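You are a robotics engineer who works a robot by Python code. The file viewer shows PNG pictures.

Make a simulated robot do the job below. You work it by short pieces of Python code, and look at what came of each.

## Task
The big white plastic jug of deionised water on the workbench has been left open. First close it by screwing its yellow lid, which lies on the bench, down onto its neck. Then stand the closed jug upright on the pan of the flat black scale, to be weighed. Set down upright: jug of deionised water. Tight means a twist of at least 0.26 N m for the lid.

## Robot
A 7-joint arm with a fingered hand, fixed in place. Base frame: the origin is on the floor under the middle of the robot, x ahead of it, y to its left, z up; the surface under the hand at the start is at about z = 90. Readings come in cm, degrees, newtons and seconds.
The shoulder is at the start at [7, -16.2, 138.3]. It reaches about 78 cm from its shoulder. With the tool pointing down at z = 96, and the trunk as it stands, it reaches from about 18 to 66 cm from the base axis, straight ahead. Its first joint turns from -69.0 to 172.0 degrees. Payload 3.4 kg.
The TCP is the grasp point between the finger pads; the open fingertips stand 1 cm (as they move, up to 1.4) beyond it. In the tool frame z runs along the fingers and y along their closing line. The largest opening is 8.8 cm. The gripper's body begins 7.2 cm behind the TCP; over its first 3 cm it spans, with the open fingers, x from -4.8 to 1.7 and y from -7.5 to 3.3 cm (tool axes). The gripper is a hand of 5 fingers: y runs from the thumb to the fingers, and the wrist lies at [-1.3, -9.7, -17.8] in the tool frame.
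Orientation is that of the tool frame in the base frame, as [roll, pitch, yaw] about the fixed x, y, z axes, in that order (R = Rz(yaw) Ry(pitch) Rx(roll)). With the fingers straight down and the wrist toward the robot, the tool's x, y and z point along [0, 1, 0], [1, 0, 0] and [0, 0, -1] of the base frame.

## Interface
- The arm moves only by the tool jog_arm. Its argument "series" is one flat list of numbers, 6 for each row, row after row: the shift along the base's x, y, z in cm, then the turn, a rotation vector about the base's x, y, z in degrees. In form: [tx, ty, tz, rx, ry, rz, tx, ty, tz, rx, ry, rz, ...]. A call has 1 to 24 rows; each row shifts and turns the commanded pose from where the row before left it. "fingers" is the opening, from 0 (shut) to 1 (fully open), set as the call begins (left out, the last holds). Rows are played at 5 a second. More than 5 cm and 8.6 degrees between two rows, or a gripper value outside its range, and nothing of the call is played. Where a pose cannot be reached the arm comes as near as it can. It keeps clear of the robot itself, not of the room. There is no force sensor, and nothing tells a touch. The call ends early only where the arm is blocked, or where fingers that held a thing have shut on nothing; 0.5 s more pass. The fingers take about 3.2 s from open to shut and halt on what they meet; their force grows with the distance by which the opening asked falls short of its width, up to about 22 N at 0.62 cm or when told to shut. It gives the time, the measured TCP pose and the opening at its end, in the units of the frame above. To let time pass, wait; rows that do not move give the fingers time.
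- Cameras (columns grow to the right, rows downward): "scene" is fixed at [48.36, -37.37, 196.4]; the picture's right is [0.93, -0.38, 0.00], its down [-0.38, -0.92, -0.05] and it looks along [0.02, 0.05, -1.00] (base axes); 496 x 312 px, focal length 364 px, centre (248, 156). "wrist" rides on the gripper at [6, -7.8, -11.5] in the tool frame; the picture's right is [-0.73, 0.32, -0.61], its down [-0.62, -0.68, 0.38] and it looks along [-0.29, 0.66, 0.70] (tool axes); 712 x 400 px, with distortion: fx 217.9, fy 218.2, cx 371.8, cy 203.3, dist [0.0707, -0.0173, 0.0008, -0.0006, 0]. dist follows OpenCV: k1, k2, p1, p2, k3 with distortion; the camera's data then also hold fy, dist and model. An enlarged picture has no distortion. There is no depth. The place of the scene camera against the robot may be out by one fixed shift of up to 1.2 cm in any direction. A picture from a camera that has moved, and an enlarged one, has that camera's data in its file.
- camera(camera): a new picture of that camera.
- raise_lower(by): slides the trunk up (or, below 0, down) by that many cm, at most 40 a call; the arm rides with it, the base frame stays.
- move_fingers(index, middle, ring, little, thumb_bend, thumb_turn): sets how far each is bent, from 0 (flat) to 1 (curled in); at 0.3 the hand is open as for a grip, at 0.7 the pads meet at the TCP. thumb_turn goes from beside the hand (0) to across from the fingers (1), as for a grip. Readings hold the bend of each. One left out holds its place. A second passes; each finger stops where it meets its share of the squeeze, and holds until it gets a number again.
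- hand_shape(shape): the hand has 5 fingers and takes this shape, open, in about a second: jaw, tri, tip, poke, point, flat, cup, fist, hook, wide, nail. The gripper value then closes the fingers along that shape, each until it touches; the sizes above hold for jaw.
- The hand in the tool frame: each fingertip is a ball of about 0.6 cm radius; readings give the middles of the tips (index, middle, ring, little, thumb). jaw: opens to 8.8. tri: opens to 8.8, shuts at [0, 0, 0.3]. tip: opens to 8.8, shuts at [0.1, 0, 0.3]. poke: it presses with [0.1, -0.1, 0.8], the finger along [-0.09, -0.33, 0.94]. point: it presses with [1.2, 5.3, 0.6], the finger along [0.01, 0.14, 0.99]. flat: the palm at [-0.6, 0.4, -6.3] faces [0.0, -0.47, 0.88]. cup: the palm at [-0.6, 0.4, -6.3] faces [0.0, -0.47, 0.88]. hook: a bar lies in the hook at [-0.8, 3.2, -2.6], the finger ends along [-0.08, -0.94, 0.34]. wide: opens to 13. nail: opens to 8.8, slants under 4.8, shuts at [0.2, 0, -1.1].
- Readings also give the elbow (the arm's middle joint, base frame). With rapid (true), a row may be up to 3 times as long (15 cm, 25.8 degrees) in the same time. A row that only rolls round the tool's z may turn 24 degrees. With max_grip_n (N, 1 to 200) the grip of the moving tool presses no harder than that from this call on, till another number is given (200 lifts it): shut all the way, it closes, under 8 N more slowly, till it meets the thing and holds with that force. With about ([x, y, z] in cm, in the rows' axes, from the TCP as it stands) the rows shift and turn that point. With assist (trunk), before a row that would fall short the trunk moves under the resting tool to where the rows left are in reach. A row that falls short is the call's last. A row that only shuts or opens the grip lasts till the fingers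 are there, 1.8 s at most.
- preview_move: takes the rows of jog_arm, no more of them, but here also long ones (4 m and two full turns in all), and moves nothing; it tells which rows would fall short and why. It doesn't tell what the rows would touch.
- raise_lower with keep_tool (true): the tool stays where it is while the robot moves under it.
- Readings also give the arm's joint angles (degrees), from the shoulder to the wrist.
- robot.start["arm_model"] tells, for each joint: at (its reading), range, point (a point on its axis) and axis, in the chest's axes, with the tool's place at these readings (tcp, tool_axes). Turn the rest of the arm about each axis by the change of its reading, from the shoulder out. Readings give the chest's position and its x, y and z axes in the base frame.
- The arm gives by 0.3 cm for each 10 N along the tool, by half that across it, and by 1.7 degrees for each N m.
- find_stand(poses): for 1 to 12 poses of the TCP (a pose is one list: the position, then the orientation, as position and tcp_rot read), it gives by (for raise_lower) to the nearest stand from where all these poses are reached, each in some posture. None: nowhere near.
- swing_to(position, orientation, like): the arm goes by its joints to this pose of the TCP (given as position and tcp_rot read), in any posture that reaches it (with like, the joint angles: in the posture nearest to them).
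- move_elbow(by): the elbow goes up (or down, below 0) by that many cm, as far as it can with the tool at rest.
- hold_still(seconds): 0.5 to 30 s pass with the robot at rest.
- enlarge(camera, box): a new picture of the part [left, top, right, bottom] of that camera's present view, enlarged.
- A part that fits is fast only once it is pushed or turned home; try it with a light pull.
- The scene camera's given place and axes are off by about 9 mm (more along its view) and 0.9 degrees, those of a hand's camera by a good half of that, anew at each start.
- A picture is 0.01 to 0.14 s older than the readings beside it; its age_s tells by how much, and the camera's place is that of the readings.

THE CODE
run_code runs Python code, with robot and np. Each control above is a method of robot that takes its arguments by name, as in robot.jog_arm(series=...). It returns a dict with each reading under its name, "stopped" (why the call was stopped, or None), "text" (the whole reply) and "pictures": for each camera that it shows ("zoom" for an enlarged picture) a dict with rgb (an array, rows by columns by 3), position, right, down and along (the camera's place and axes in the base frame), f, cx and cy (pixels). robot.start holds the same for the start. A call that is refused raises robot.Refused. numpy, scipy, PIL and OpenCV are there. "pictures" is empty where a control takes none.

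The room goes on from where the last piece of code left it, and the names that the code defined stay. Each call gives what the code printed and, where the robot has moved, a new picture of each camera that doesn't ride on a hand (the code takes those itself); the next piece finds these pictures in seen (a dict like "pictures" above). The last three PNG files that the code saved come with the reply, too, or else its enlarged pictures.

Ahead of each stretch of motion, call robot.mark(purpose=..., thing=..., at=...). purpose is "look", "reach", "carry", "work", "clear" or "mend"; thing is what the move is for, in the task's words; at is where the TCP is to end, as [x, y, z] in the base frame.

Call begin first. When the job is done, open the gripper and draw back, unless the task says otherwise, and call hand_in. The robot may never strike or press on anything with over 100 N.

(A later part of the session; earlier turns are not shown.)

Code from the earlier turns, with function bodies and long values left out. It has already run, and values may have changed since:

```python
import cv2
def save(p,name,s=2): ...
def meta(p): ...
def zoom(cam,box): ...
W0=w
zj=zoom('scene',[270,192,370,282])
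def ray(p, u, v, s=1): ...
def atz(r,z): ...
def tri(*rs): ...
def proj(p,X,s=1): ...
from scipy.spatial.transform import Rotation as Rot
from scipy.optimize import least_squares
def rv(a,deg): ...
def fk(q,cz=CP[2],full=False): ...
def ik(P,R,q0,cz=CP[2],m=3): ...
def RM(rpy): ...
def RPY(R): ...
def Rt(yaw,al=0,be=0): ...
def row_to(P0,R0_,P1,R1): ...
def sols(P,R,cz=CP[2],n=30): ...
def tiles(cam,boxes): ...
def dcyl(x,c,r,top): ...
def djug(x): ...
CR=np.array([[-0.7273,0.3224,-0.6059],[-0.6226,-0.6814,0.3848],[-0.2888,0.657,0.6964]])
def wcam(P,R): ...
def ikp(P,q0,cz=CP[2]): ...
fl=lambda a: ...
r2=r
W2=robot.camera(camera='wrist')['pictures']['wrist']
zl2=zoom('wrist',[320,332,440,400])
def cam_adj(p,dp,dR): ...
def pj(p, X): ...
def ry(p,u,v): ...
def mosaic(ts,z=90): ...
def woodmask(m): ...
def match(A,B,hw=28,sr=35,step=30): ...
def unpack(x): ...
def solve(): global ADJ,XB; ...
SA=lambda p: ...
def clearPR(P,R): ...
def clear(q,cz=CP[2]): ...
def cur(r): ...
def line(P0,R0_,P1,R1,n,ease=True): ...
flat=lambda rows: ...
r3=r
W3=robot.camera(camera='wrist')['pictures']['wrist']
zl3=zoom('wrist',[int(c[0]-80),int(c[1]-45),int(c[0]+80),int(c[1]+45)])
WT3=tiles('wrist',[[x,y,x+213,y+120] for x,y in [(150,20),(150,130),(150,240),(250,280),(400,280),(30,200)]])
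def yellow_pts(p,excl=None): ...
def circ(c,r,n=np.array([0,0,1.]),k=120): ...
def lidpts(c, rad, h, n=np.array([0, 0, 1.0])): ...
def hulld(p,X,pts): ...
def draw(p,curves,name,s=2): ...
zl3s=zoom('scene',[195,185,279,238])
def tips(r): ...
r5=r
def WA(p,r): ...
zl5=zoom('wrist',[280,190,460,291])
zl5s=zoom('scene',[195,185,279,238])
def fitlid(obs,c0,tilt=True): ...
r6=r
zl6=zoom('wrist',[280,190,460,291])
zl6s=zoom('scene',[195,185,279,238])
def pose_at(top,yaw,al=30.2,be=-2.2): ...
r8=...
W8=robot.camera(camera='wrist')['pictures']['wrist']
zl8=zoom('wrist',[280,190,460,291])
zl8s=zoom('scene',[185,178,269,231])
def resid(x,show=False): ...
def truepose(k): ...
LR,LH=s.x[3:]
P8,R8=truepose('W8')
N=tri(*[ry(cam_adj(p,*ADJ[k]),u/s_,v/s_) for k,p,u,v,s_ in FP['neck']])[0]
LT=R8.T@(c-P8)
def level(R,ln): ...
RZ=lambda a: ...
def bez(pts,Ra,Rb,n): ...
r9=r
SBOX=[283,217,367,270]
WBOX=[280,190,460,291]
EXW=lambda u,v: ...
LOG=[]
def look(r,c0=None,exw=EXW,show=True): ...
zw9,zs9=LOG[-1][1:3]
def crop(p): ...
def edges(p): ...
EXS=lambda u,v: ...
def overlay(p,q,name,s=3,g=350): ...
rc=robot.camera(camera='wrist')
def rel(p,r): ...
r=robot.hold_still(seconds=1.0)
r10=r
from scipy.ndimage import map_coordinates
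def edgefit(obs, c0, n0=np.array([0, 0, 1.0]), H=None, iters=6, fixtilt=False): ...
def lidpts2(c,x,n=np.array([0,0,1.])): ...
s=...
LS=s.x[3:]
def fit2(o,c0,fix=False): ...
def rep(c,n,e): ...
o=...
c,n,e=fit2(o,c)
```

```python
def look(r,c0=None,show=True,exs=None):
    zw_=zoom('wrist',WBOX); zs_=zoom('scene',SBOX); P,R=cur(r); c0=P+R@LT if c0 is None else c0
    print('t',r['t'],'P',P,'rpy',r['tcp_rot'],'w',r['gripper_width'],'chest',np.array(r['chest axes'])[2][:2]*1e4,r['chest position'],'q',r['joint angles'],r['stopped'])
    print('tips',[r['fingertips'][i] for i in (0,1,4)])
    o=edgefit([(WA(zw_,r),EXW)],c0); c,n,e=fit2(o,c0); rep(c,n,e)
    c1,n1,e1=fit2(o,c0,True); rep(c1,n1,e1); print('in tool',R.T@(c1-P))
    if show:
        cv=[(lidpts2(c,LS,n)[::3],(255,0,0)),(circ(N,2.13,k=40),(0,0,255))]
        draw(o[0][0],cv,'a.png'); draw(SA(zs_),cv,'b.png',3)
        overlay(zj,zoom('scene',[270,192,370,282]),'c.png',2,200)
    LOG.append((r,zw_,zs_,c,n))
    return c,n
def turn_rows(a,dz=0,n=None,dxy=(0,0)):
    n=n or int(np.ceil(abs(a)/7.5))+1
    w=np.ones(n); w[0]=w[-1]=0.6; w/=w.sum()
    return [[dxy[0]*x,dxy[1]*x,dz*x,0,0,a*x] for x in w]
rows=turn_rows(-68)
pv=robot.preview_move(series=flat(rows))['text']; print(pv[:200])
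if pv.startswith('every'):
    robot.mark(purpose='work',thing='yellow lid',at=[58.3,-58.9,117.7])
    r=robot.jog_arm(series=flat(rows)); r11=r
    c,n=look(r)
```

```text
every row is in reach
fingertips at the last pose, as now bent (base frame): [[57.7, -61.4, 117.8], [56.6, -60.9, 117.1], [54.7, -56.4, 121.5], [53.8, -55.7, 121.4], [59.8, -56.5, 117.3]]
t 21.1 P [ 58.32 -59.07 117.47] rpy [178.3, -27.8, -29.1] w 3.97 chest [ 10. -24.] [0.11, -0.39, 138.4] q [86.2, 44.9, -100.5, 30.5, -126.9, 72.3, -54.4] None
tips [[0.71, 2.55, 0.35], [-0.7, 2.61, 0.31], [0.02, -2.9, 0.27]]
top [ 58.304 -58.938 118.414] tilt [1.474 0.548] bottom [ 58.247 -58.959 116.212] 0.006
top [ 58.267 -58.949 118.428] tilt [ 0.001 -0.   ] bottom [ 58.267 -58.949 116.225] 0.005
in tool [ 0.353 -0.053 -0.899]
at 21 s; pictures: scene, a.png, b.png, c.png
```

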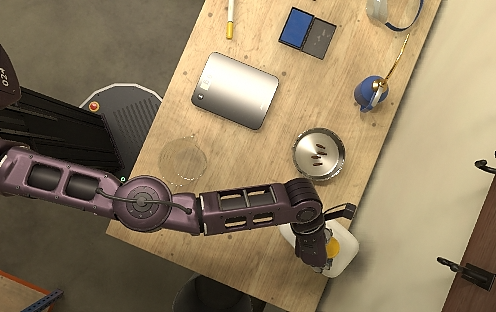

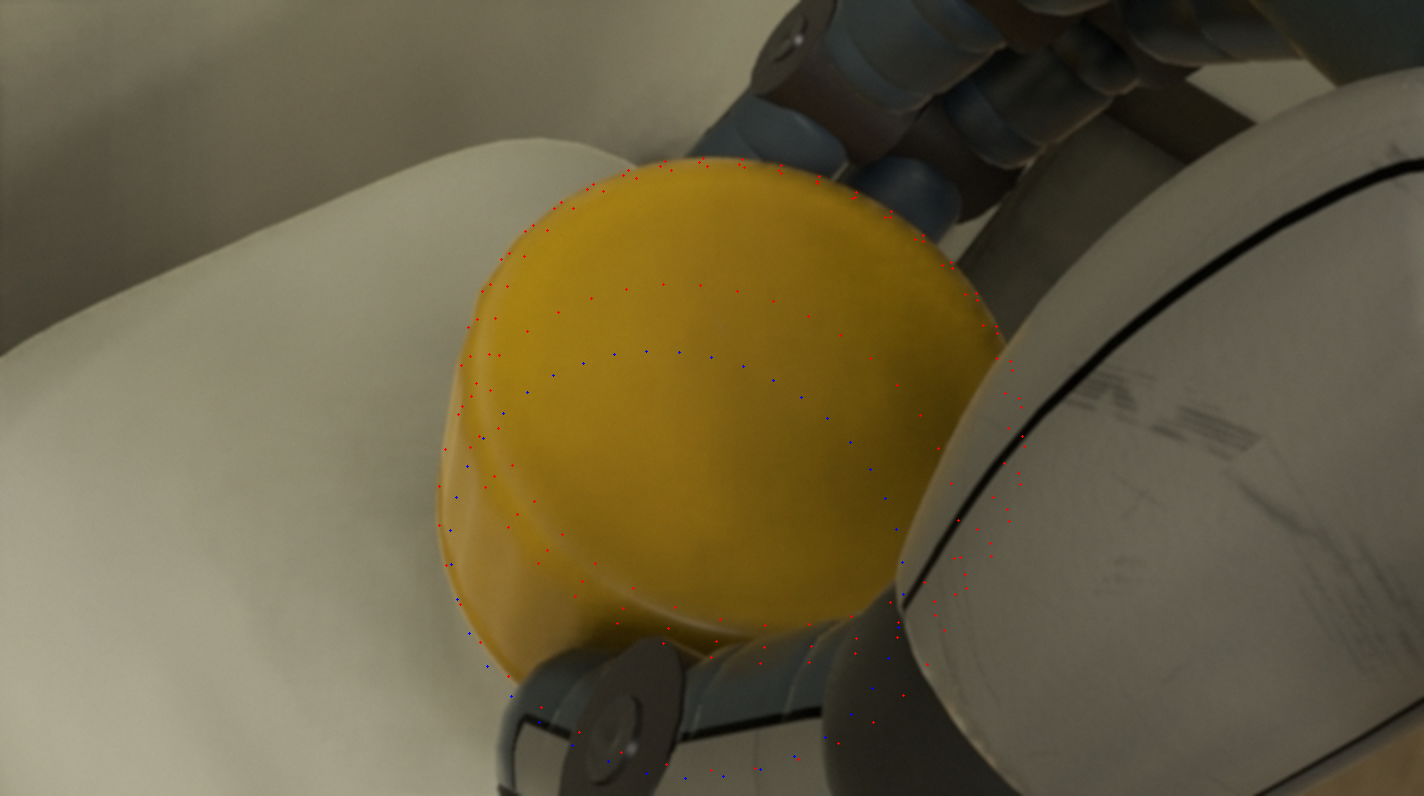

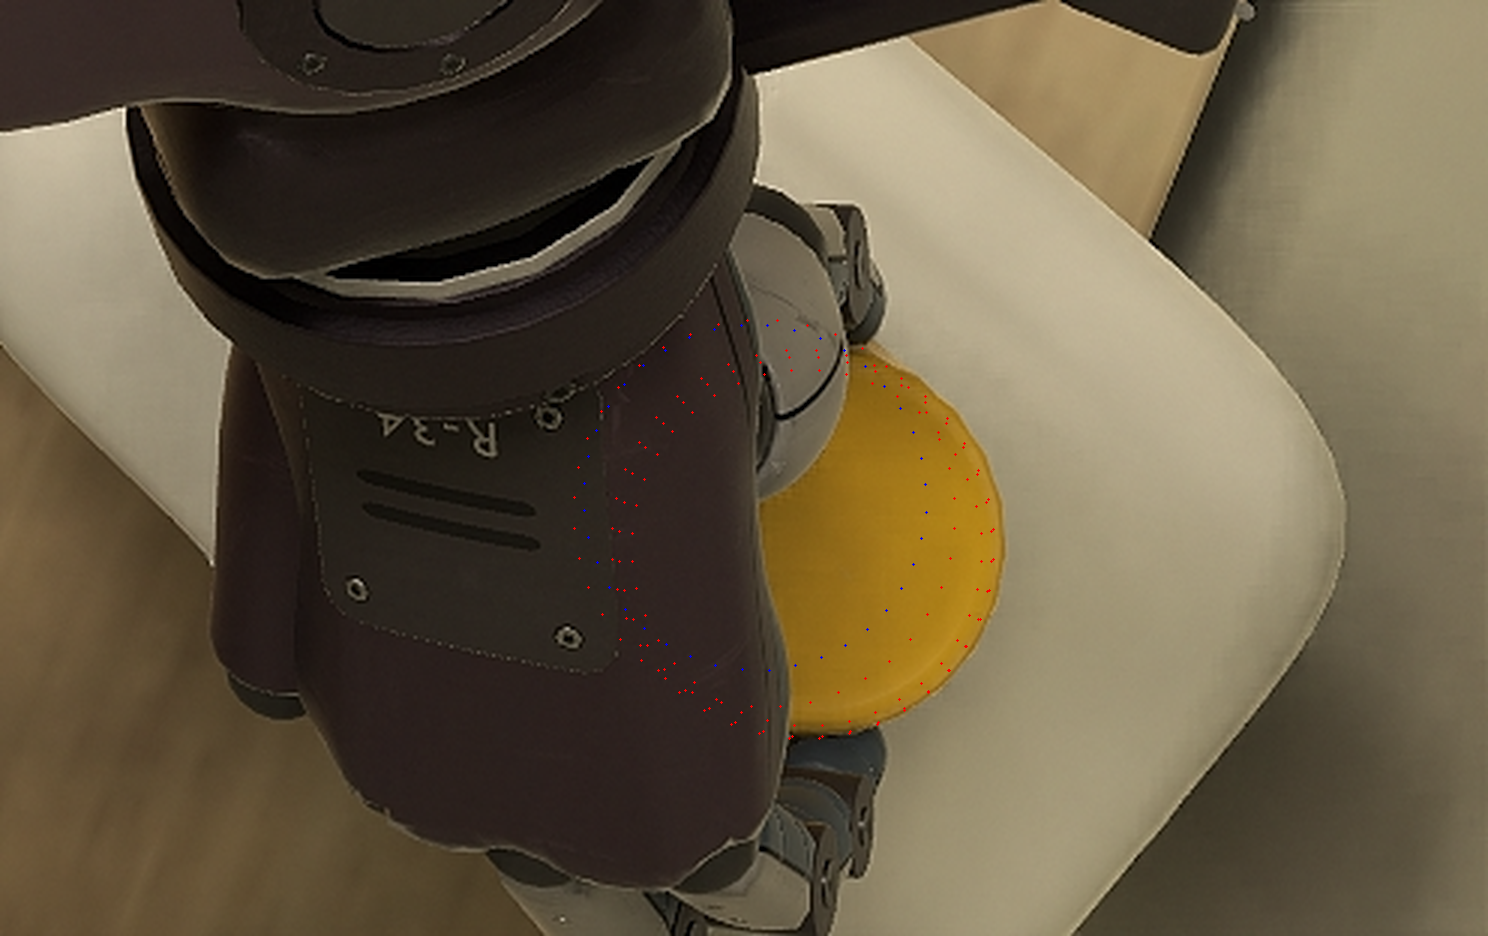

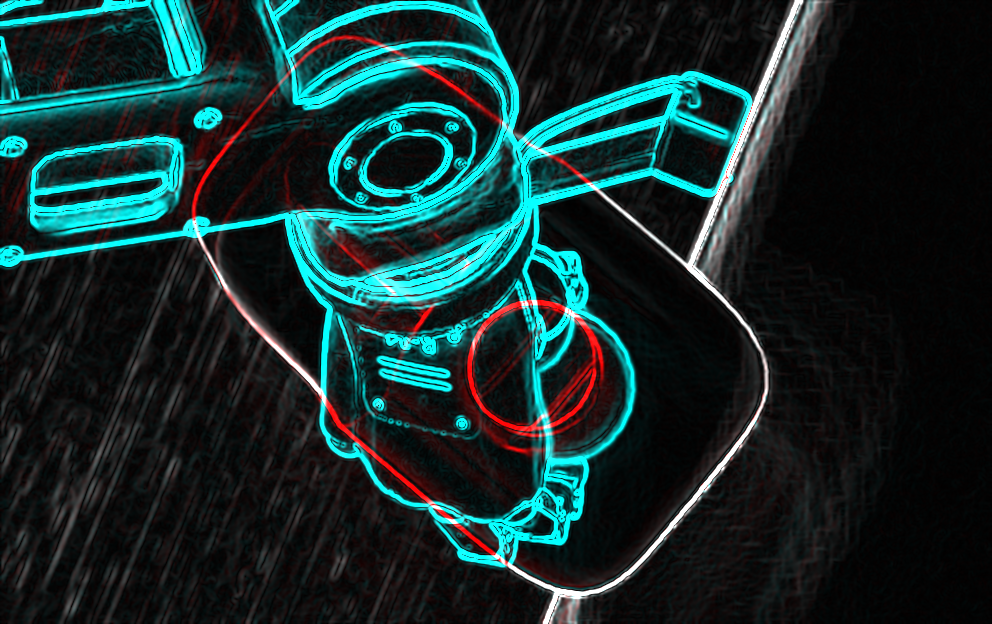

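```python
def load(r):
    q=np.array(r['joint angles']); P,R,pts=fk(q,full=True)
    com=(0.5*(pts[1]+pts[3])*3+0.5*(pts[3]+pts[5])*2.5+(pts[5]*0.7+P*0.3)*2)/7.5
    ex=np.array([-1+0.66*(com[0]-17.7),-26+0.5*(com[1]+39.7)])
    return np.array(r['chest axes'])[2][:2]*1e4-ex
print([load(x) for x in (robot.start,r2,r3,r8,r9,r10,r11)])
r=robot.jog_arm(series=[0,0,-0.15,0,0,0]*2+[0]*6); r12=r
print('load',load(r)); c,n=look(r)
```

```text
[array([0.068, 0.073]), array([-0.123, -0.056]), array([-0.047,  0.304]), array([ 0.289, -0.536]), array([-12.113,  13.992]), array([-12.13 ,  12.974]), array([-1.601,  0.734])]
load [-1.581 -0.296]
t 21.8 P [ 58.26 -58.93 117.24] rpy [178.3, -27.8, -29.1] w 3.97 chest [ 10. -25.] [0.11, -0.4, 138.4] q [85.9, 45.1, -100.6, 31.4, -127.1, 72.4, -53.6] None
tips [[0.71, 2.55, 0.35], [-0.7, 2.61, 0.31], [0.02, -2.9, 0.27]]
top [ 58.205 -58.677 118.168] tilt [1.495 0.967] bottom [ 58.147 -58.714 115.966] 0.005
top [ 58.167 -58.698 118.185] tilt [ 0.001 -0.   ] bottom [ 58.167 -58.698 115.982] 0.005
in tool [ 0.269 -0.13  -0.931]
at 22 s; pictures: scene, a.png, b.png, c.png
```

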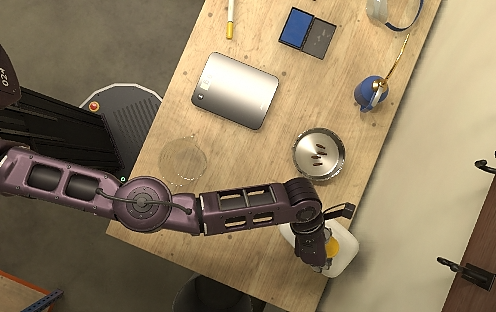

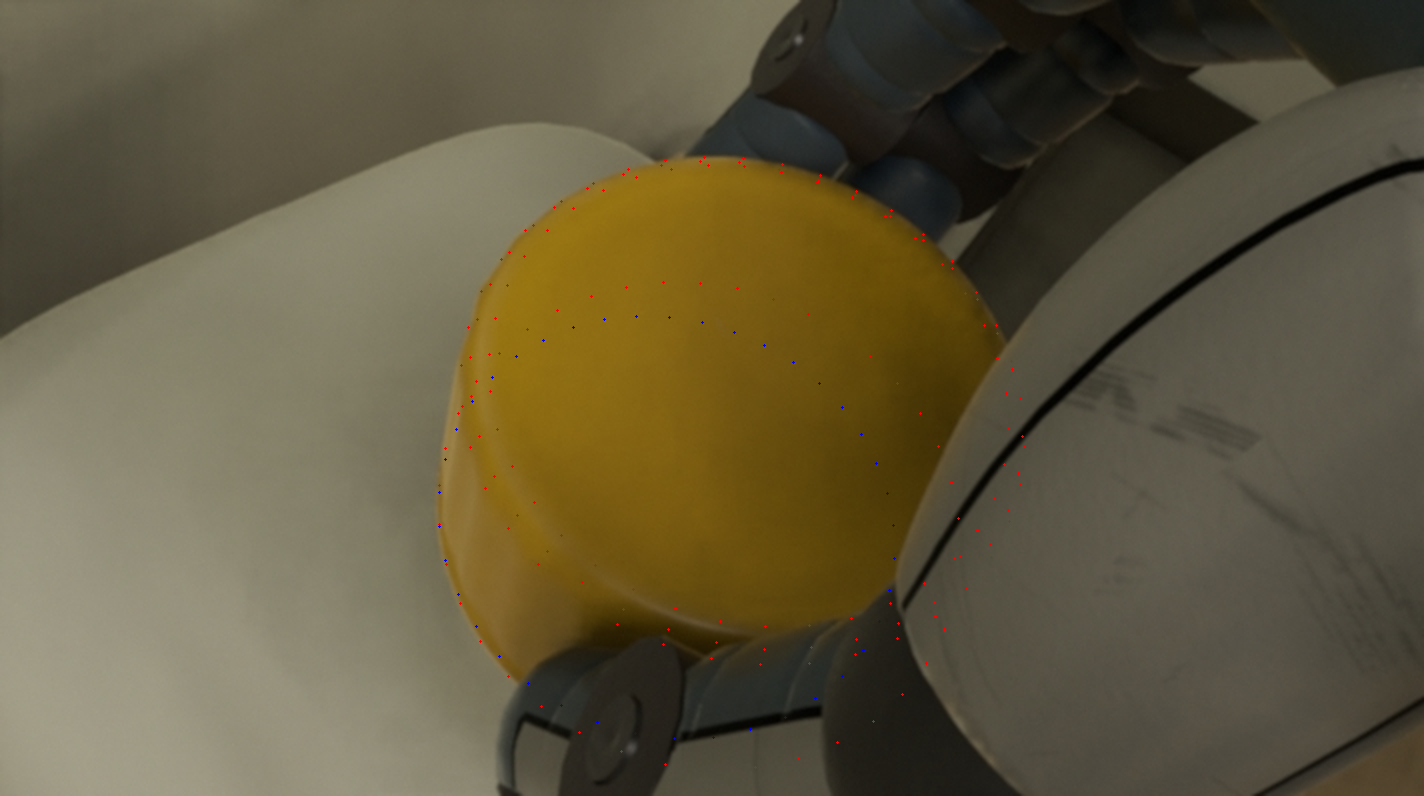

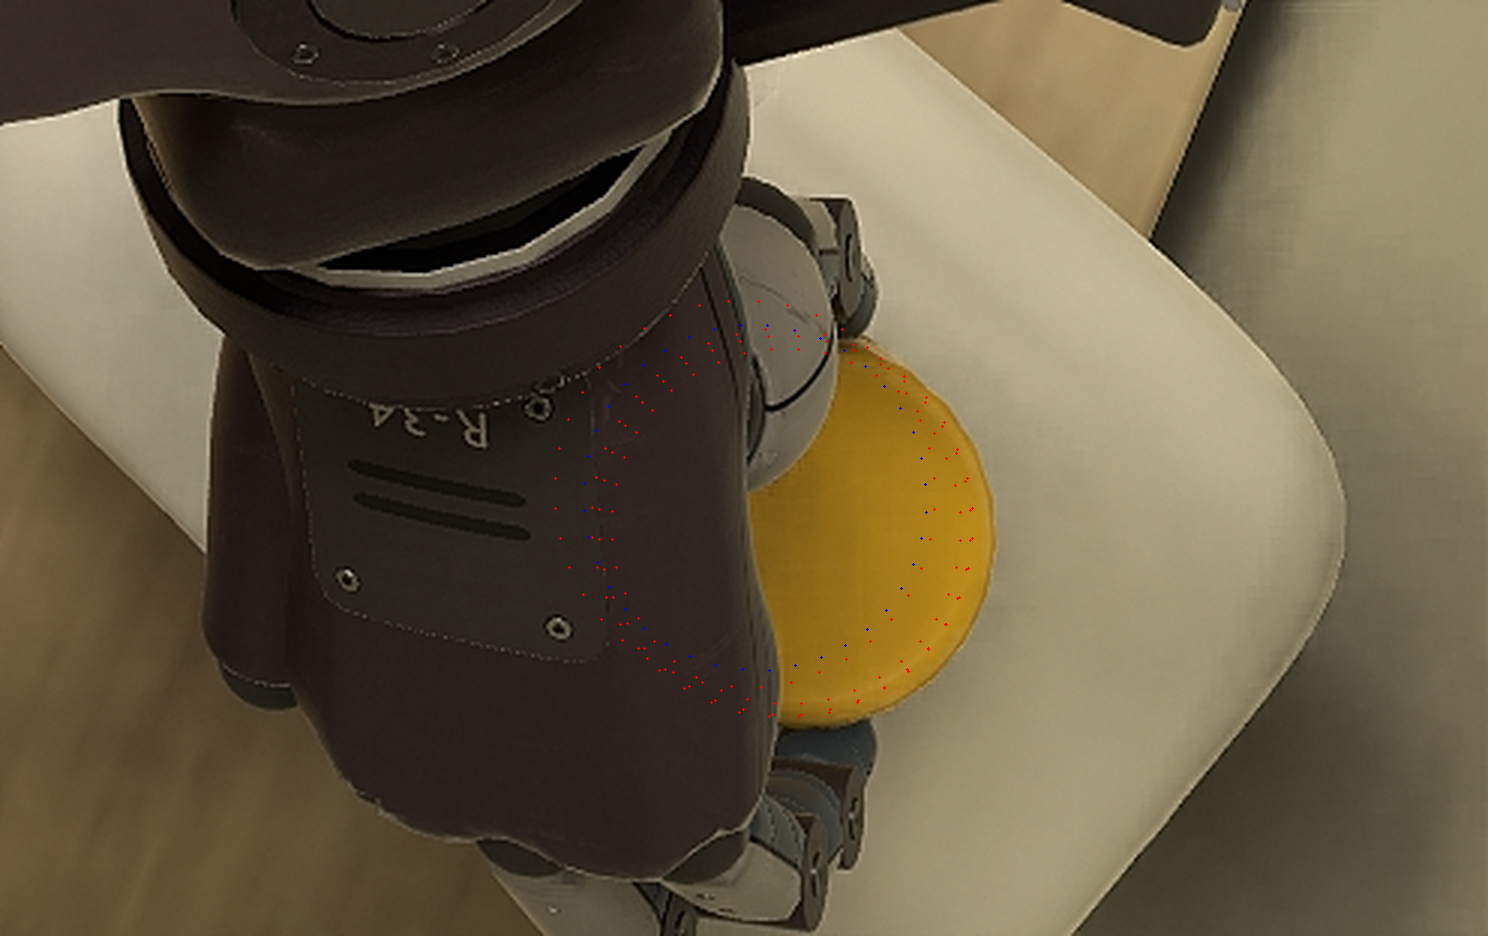

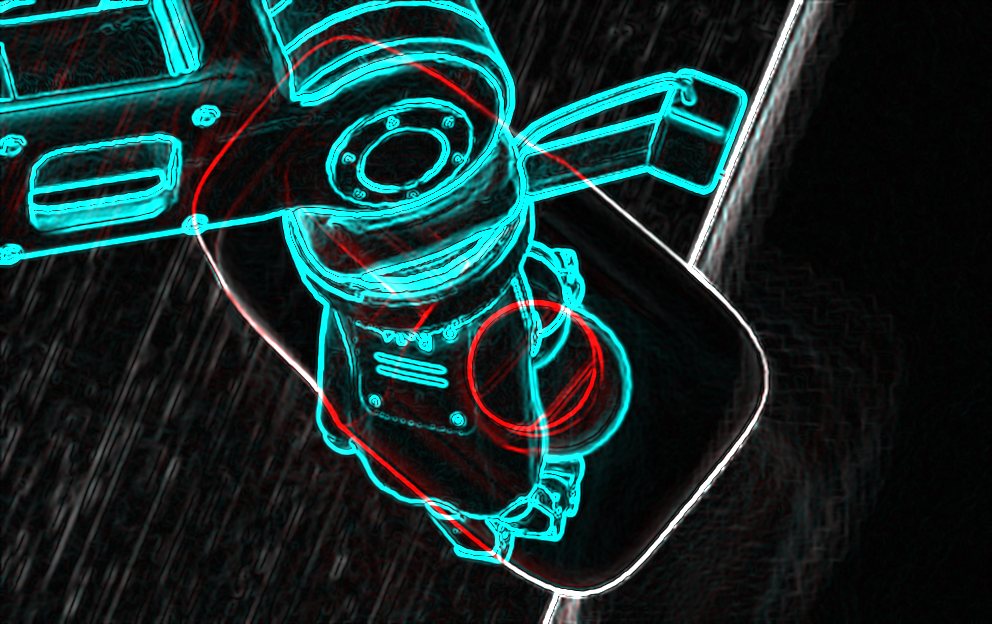

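```python
CAMT=np.mean([rel(p,rr)[0] for p,rr in ((W0,robot.start),(W2,r2),(W3,r3),(zl5,r5),(zl6,r6),(W8,r8),(zw9,r9),(LOG[-2][1],r11),(LOG[-1][1],r12))],0); print(CAMT)
def inhand():
    p=zoom('wrist',WBOX); q=dict(p); q['position']=CAMT+XB[6:9]; dR=Rot.from_rotvec(np.radians(XB[9:12])).as_matrix()
    q['right'],q['down'],q['along']=[dR@a for a in CR]
    o=edgefit([(q,EXW)],LT)
    def f(x):
        n=np.array([x[3],x[4],-1.]); n/=np.linalg.norm(n)
        return np.concatenate([hulld(pp,lidpts2(x[:3],LS,n),c) for pp,c in o])
    s=least_squares(f,np.r_[LT,0.53,0.02],loss='soft_l1',f_scale=0.02); n=np.array([s.x[3],s.x[4],-1.]); n/=np.linalg.norm(n)
    return s.x[:3],np.degrees(n[:2])
print(inhand())
robot.mark(purpose='carry',thing='yellow lid',at=[58.3,-58.9,116.0])
back=0
for i in range(4):
    r=robot.jog_arm(series=flat(turn_rows(17,-0.35,n=3))); back+=17
    ld=load(r); print(i,r['position'],r['tcp_rot'],ld,r['chest position'],inhand(),r['stopped'])
    if ld[1]-ld[0]>9 or r['stopped']: break
r13=r; c,n=look(r)
```

```text
[  6.109  -7.86  -11.441]
(array([ 0.424, -0.067, -0.805]), array([27.964,  0.522]))
0 [58.38, -58.8, 116.97] [178.1, -27.5, -12.0] [-3.656 -2.25 ] [0.09, -0.41, 138.34] (array([ 0.395, -0.023, -0.788]), array([27.06 ,  1.773])) None
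1 [58.33, -58.88, 116.65] [178.0, -27.6, 4.8] [-0.166 -1.404] [0.12, -0.42, 138.34] (array([ 0.396, -0.025, -0.785]), array([26.83 ,  1.568])) None
2 [58.29, -58.97, 116.35] [177.9, -27.7, 21.7] [-5.315  7.341] [0.03, -0.27, 138.34] (array([ 0.569, -0.074, -0.787]), array([27.785,  1.249])) None
t 25.0 P [ 58.29 -58.97 116.35] rpy [177.9, -27.7, 21.7] w 3.94 chest [  2. -20.] [0.03, -0.27, 138.34] q [84.2, 66.4, -98.1, 52.4, -112.7, 37.7, -99.4] None
tips [[0.69, 2.5, 0.33], [-0.71, 2.46, 0.33], [0.33, -2.81, 0.32]]
top [ 58.281 -58.828 117.299] tilt [-0.172  1.24 ] bottom [ 58.288 -58.876 115.097] 0.005
top [ 58.282 -58.856 117.314] tilt [0. 0.] bottom [ 58.282 -58.856 115.111] 0.006
in tool [ 0.479 -0.078 -0.841]
at 25 s; pictures: scene, a.png, b.png, c.png
```

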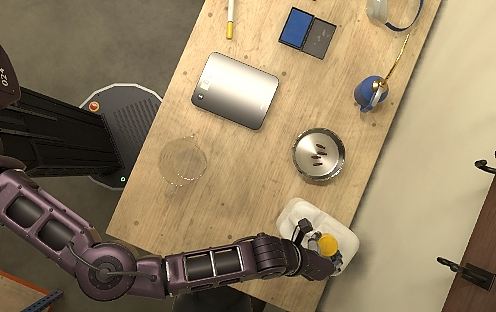

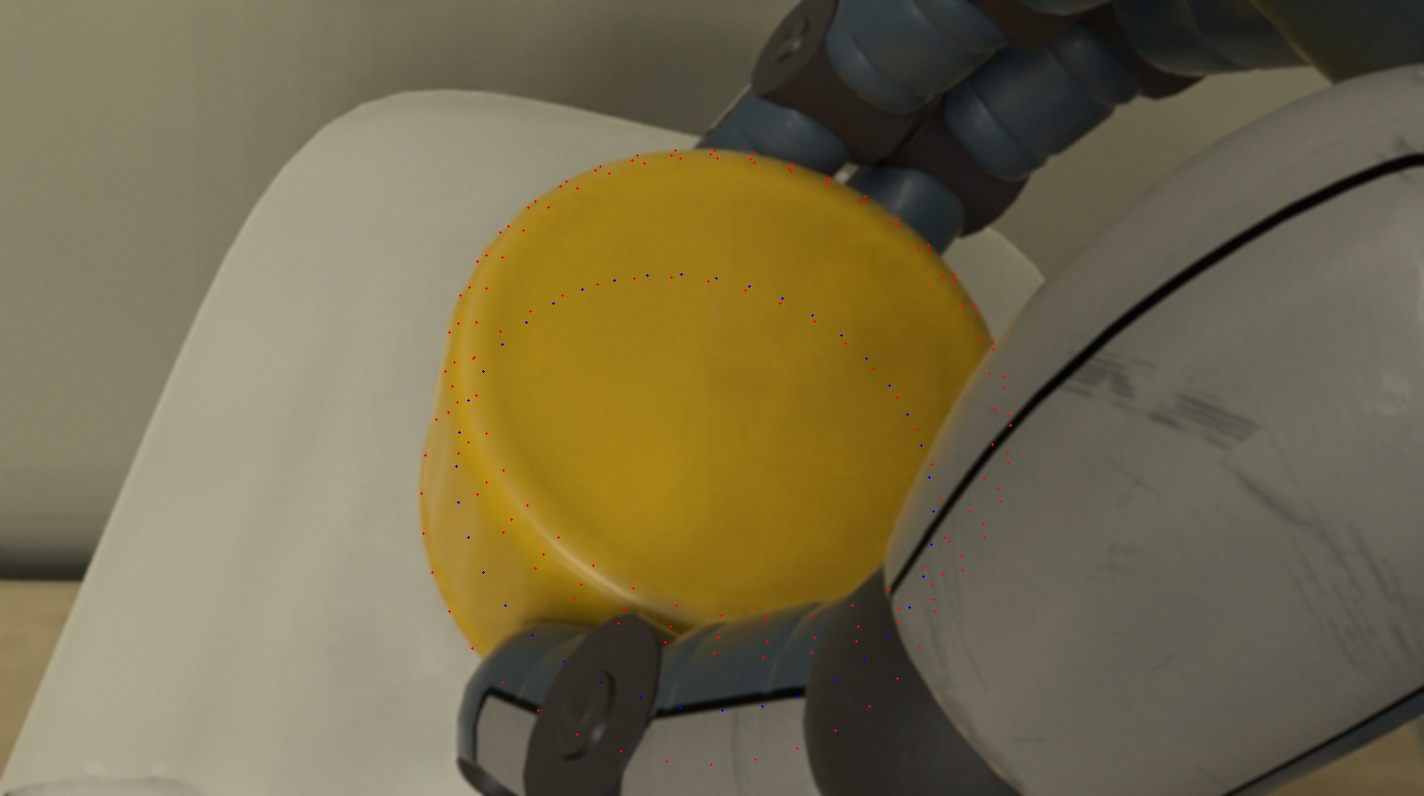

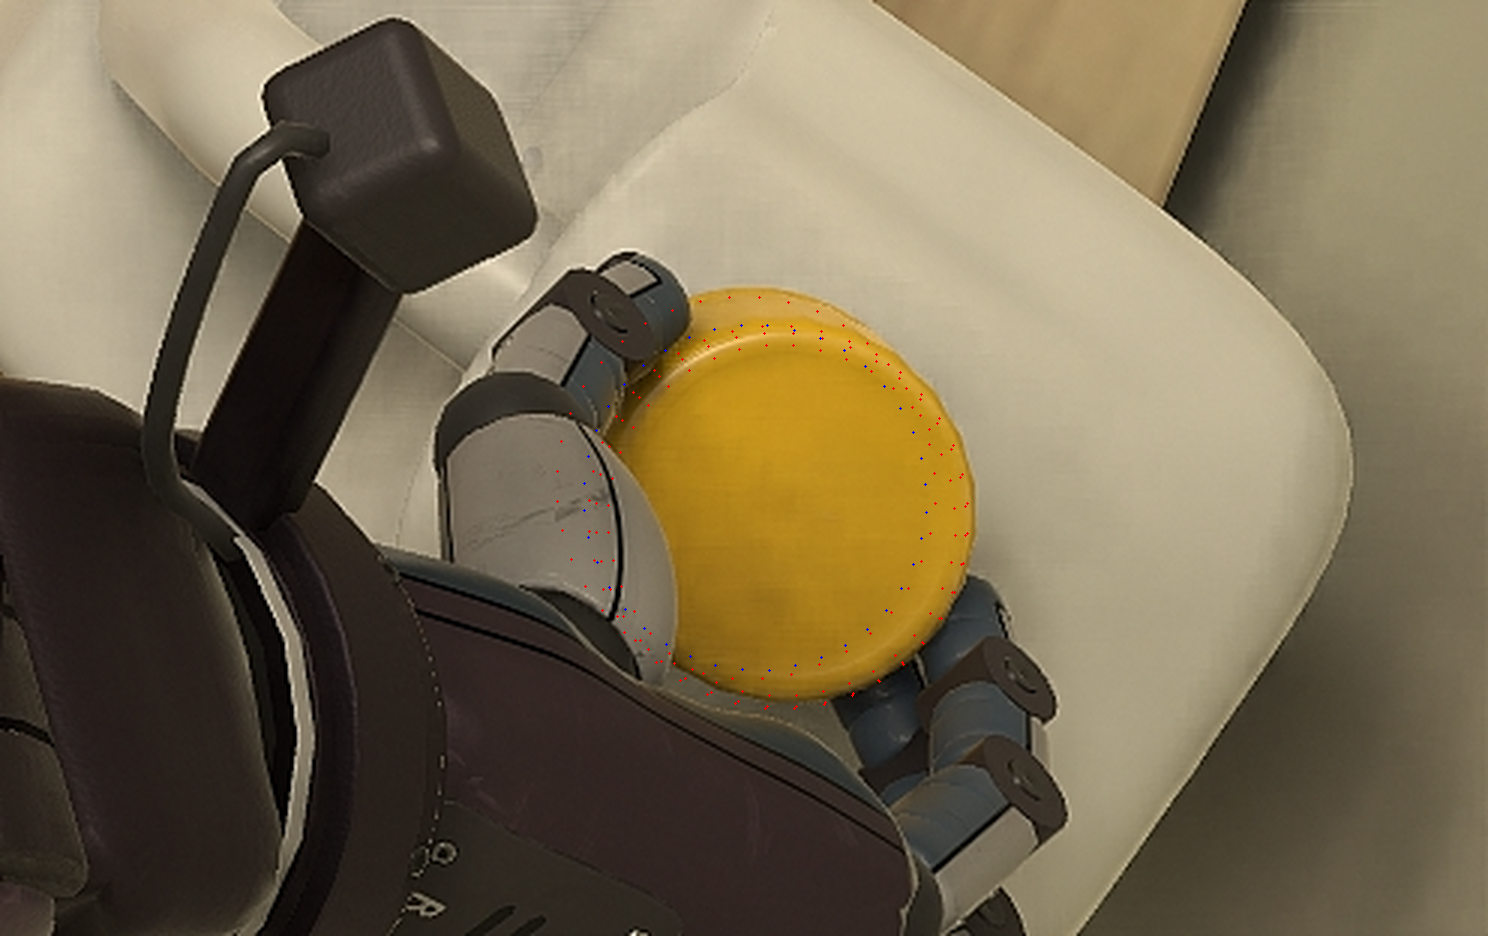

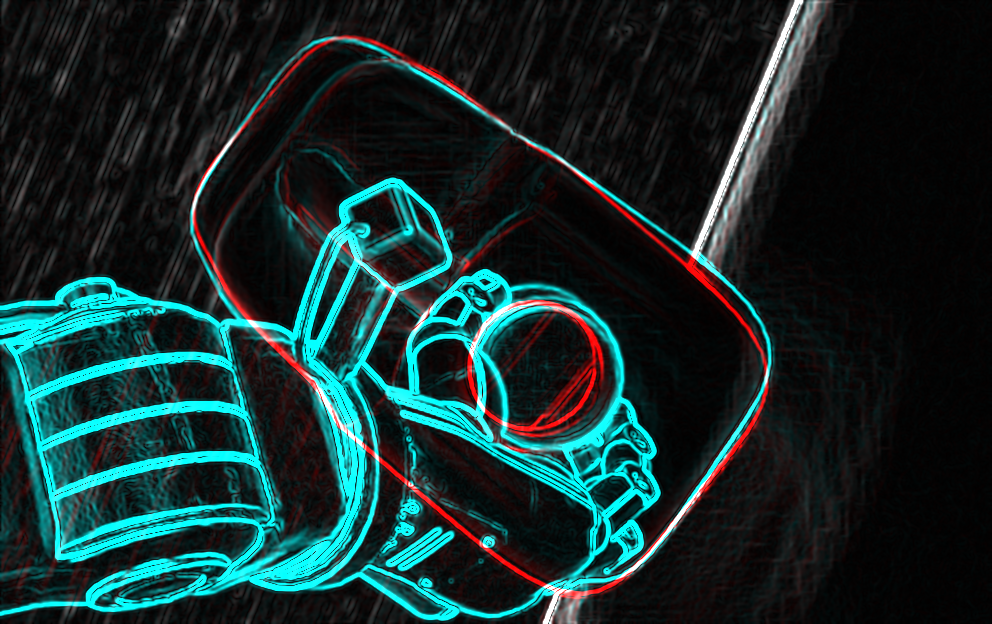

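```python
from scipy.interpolate import splprep,splev
JBOX=[258,182,382,292]
def lum(p):
    a=cv2.GaussianBlur(p['rgb'].astype(np.float32),(0,0),0.8); return np.log(a[...,2]+5)
def snap(Lm,uv,nr,w):
    t=np.arange(-w,w+.01,.25); out=[];st=[]
    for x,d in zip(uv,nr):
        pr=map_coordinates(Lm,[x[1]-.5+t*d[1],x[0]-.5+t*d[0]],order=1,mode='nearest'); g=-np.convolve(np.gradient(pr),np.ones(4)/4,'same')
        k=g.argmax(); lo,hi=max(k-4,0),min(k+5,len(t)); ww=np.maximum(g[lo:hi],0)**2+1e-12
        out.append(x+d*(t[lo:hi]@ww/ww.sum())); st.append(g[k])
    return np.array(out),np.array(st)
segs=[([(312,385),(296,348),(291,315),(303,275),(345,222),(400,152),(455,88),(490,62),(525,55),(565,66)],90.8),
      ([(620,95),(680,130),(740,176),(775,203)],103.5),
      ([(865,260),(940,320),(1030,396),(1100,467),(1140,520),(1150,570),(1135,620),(1080,697),(1000,790),(935,863),(890,889),(840,887),(770,847),(680,775),(590,700),(535,655)],110.3),
      ([(465,568),(410,512),(365,465),(338,430)],103.3)]
JO=[];JN=[]
pj0=SA(zj)
for pts,h in segs:
    pts=np.array(pts)/3.; tck,u=splprep(pts.T,s=0,k=2); ln=np.linalg.norm(np.diff(pts,axis=0),axis=1).sum(); u=np.linspace(0,1,int(ln/3))
    uv=np.array(splev(u,tck)).T; tg=np.array(splev(u,tck,der=1)).T; nr=np.c_[tg[:,1],-tg[:,0]]; nr/=np.linalg.norm(nr,axis=1)[:,None]
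    uv,st=snap(lum(zj),uv,nr,2.5)
    for x,d in zip(uv,nr):
        X=atz(ry(pj0,*x),h); JO.append(X); JN.append(atz(ry(pj0,*(x+d)),h)-X)
JO=np.array(JO); JN=np.array(JN); JN/=np.linalg.norm(JN,axis=1)[:,None]
N0=N.copy(); JX=np.zeros(3)
def jugpose(x0=None,name='c.png',p=None):
    global JX
    p=SA(p or zoom('scene',JBOX)); Lm=lum(p); x=np.array(JX if x0 is None else x0,float)
    tf=lambda x:(JO-N0)@RZ(x[2]).T+N0+[x[0],x[1],0]
    # coarse search on the turn
    gx=cv2.Sobel(cv2.GaussianBlur(Lm,(0,0),1.5),cv2.CV_32F,1,0); gy=cv2.Sobel(cv2.GaussianBlur(Lm,(0,0),1.5),cv2.CV_32F,0,1)
    def nrm(x):
        X=tf(x); uv=pj(p,X)[0]; nr=pj(p,X+0.1*JN@RZ(x[2]).T)[0]-uv; return uv,nr/np.linalg.norm(nr,axis=1)[:,None]
    def sc(x):
        uv,nr=nrm(x); c=[uv[:,1]-.5,uv[:,0]-.5]
        return np.clip(-(map_coordinates(gx,c,order=1)*nr[:,0]+map_coordinates(gy,c,order=1)*nr[:,1]),0,0.4).sum()
    x=max((x+[a,b,t] for t in np.arange(-30,31,1.5) for a in(-.3,0,.3) for b in(-.3,0,.3)),key=sc)
    for w in (5,3,2):
        uv,nr=nrm(x); e,st=snap(Lm,uv,nr,w); k=st>0.008
        s=least_squares(lambda y:((pj(p,tf(y))[0]-e)*nr).sum(1)[k],x,loss='cauchy',f_scale=0.4); x=s.x
    JX=x; print('jug dx,dy,turn',x,'inliers',int((np.abs(s.fun)<0.6).sum()),'/',len(JO))
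    if name: draw(p,[(tf(x),(255,0,0))],name,2)
    return x
jugpose()
```

```text
jug dx,dy,turn [0.098 0.182 4.718] inliers 176 / 236
at 25 s; pictures: c.png
```

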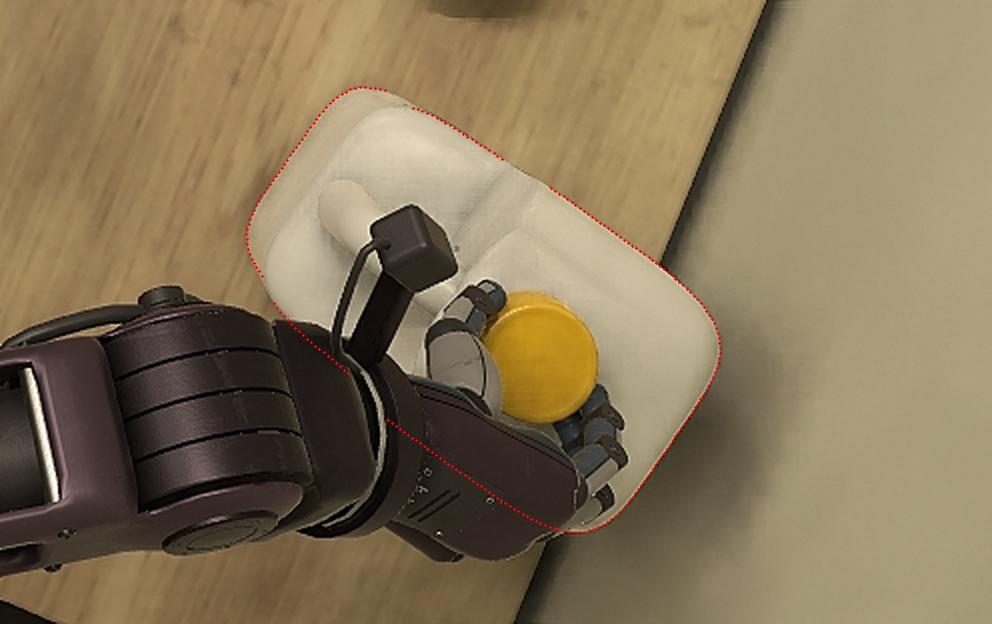

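```python
def look(r,c0=None,show=True):
    zw_=zoom('wrist',WBOX); zs_=zoom('scene',SBOX); P,R=cur(r); c0=P+R@LT if c0 is None else c0
    print('t',r['t'],'P',P,'rpy',r['tcp_rot'],'w',r['gripper_width'],'load',load(r),r['chest position'],'q',r['joint angles'],r['stopped'])
    print('tips',[r['fingertips'][i] for i in (0,1,4)])
    o=edgefit([(WA(zw_,r),EXW)],c0); c,n,e=fit2(o,c0); rep(c,n,e)
    print('in hand',inhand())
    if show:
        save(zw_,'a.png',2); save(zs_,'b.png',2)
    jugpose(name='c.png' if show else None)
    LOG.append((r,zw_,zs_,c,n,JX.copy()))
    return c,n
robot.mark(purpose='work',thing='yellow lid',at=[58.3,-58.9,116.2])
r=robot.jog_arm(series=flat(turn_rows(-21,n=4))); r14=r; c,n=look(r)
```

```text
t 26.5 P [ 58.29 -58.86 116.49] rpy [178.4, -28.0, 1.0] w 3.9 load [-0.483  3.401] [0.12, -0.37, 138.35] q [85.5, 62.1, -99.3, 54.7, -128.3, 53.8, -69.7] None
tips [[0.78, 2.51, 0.44], [-0.56, 2.73, 0.43], [-0.17, -2.64, 0.27]]
top [ 58.227 -58.893 117.252] tilt [-0.276  1.219] bottom [ 58.237 -58.94  115.049] 0.005
in hand (array([ 0.372,  0.041, -0.843]), array([27.382,  1.381]))
jug dx,dy,turn [0.079 0.141 5.422] inliers 149 / 236
at 26 s; pictures: scene, a.png, b.png, c.png
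```

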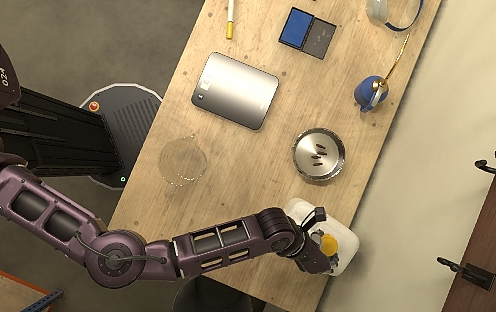

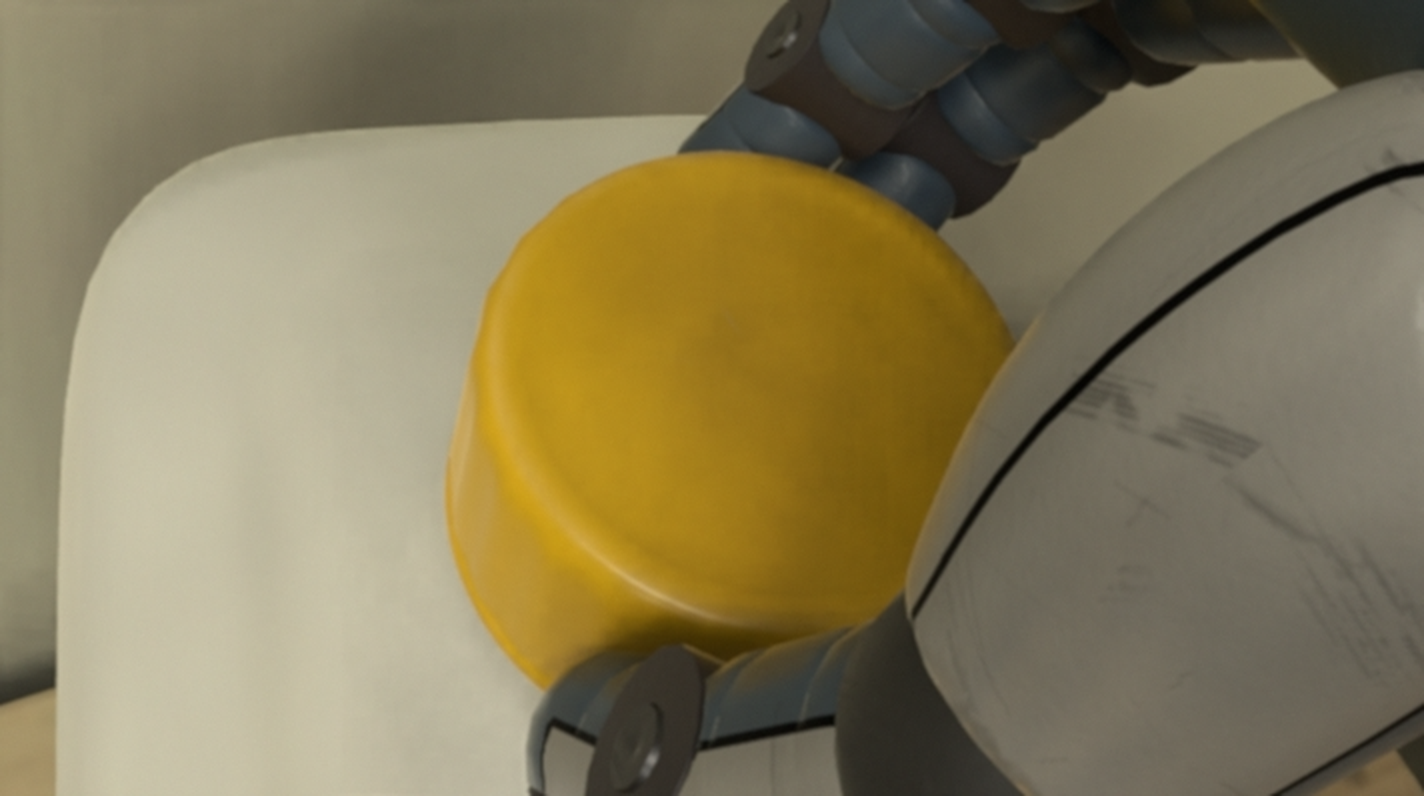

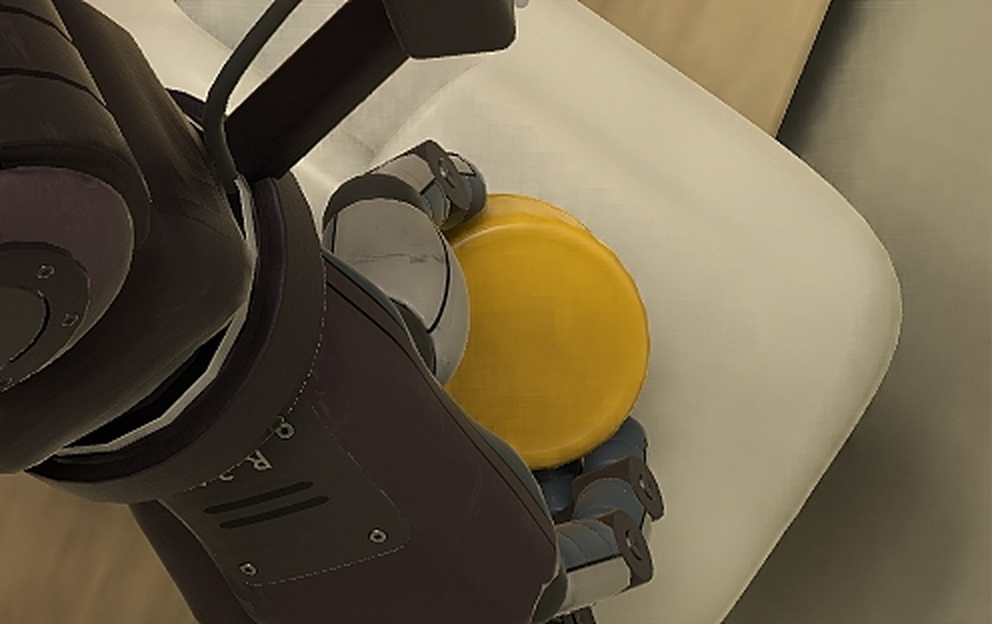

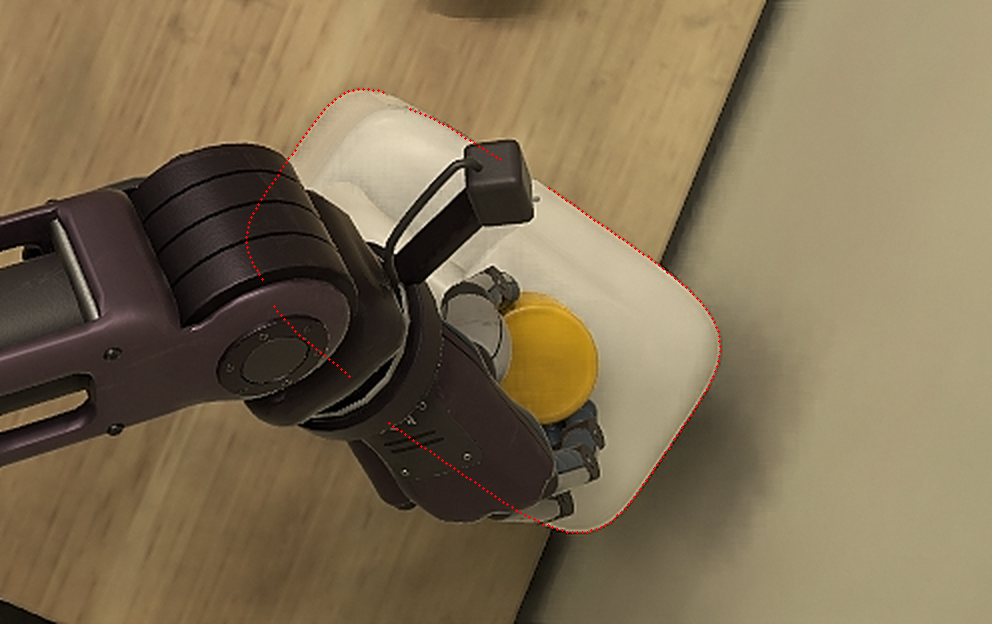

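```python
rows=turn_rows(-31,-0.03,n=5)
pv=robot.preview_move(series=flat(rows))['text']; print(pv[:100])
if pv.startswith('every'):
    r=robot.jog_arm(series=flat(rows)); r15=r; c,n=look(r)
```

```text
every row is in reach
fingertips at the last pose, as now bent (base frame): [[57.8, -61.6, 116.3], 
t 28.0 P [ 58.34 -58.96 116.35] rpy [178.4, -27.5, -30.0] w 3.94 load [-5.81   5.546] [0.1, -0.32, 138.35] q [83.8, 42.8, -98.3, 26.4, -127.7, 71.2, -54.8] None
tips [[0.83, 2.6, 0.29], [-0.6, 2.62, 0.36], [-0.02, -2.78, 0.16]]
top [ 58.119 -58.706 117.191] tilt [0.188 0.539] bottom [ 58.112 -58.727 114.989] 0.005
in hand (array([ 0.454, -0.048, -0.891]), array([27.137,  1.629]))
jug dx,dy,turn [0.038 0.124 4.857] inliers 140 / 236
at 28 s; pictures: scene, a.png, b.png, c.png
```

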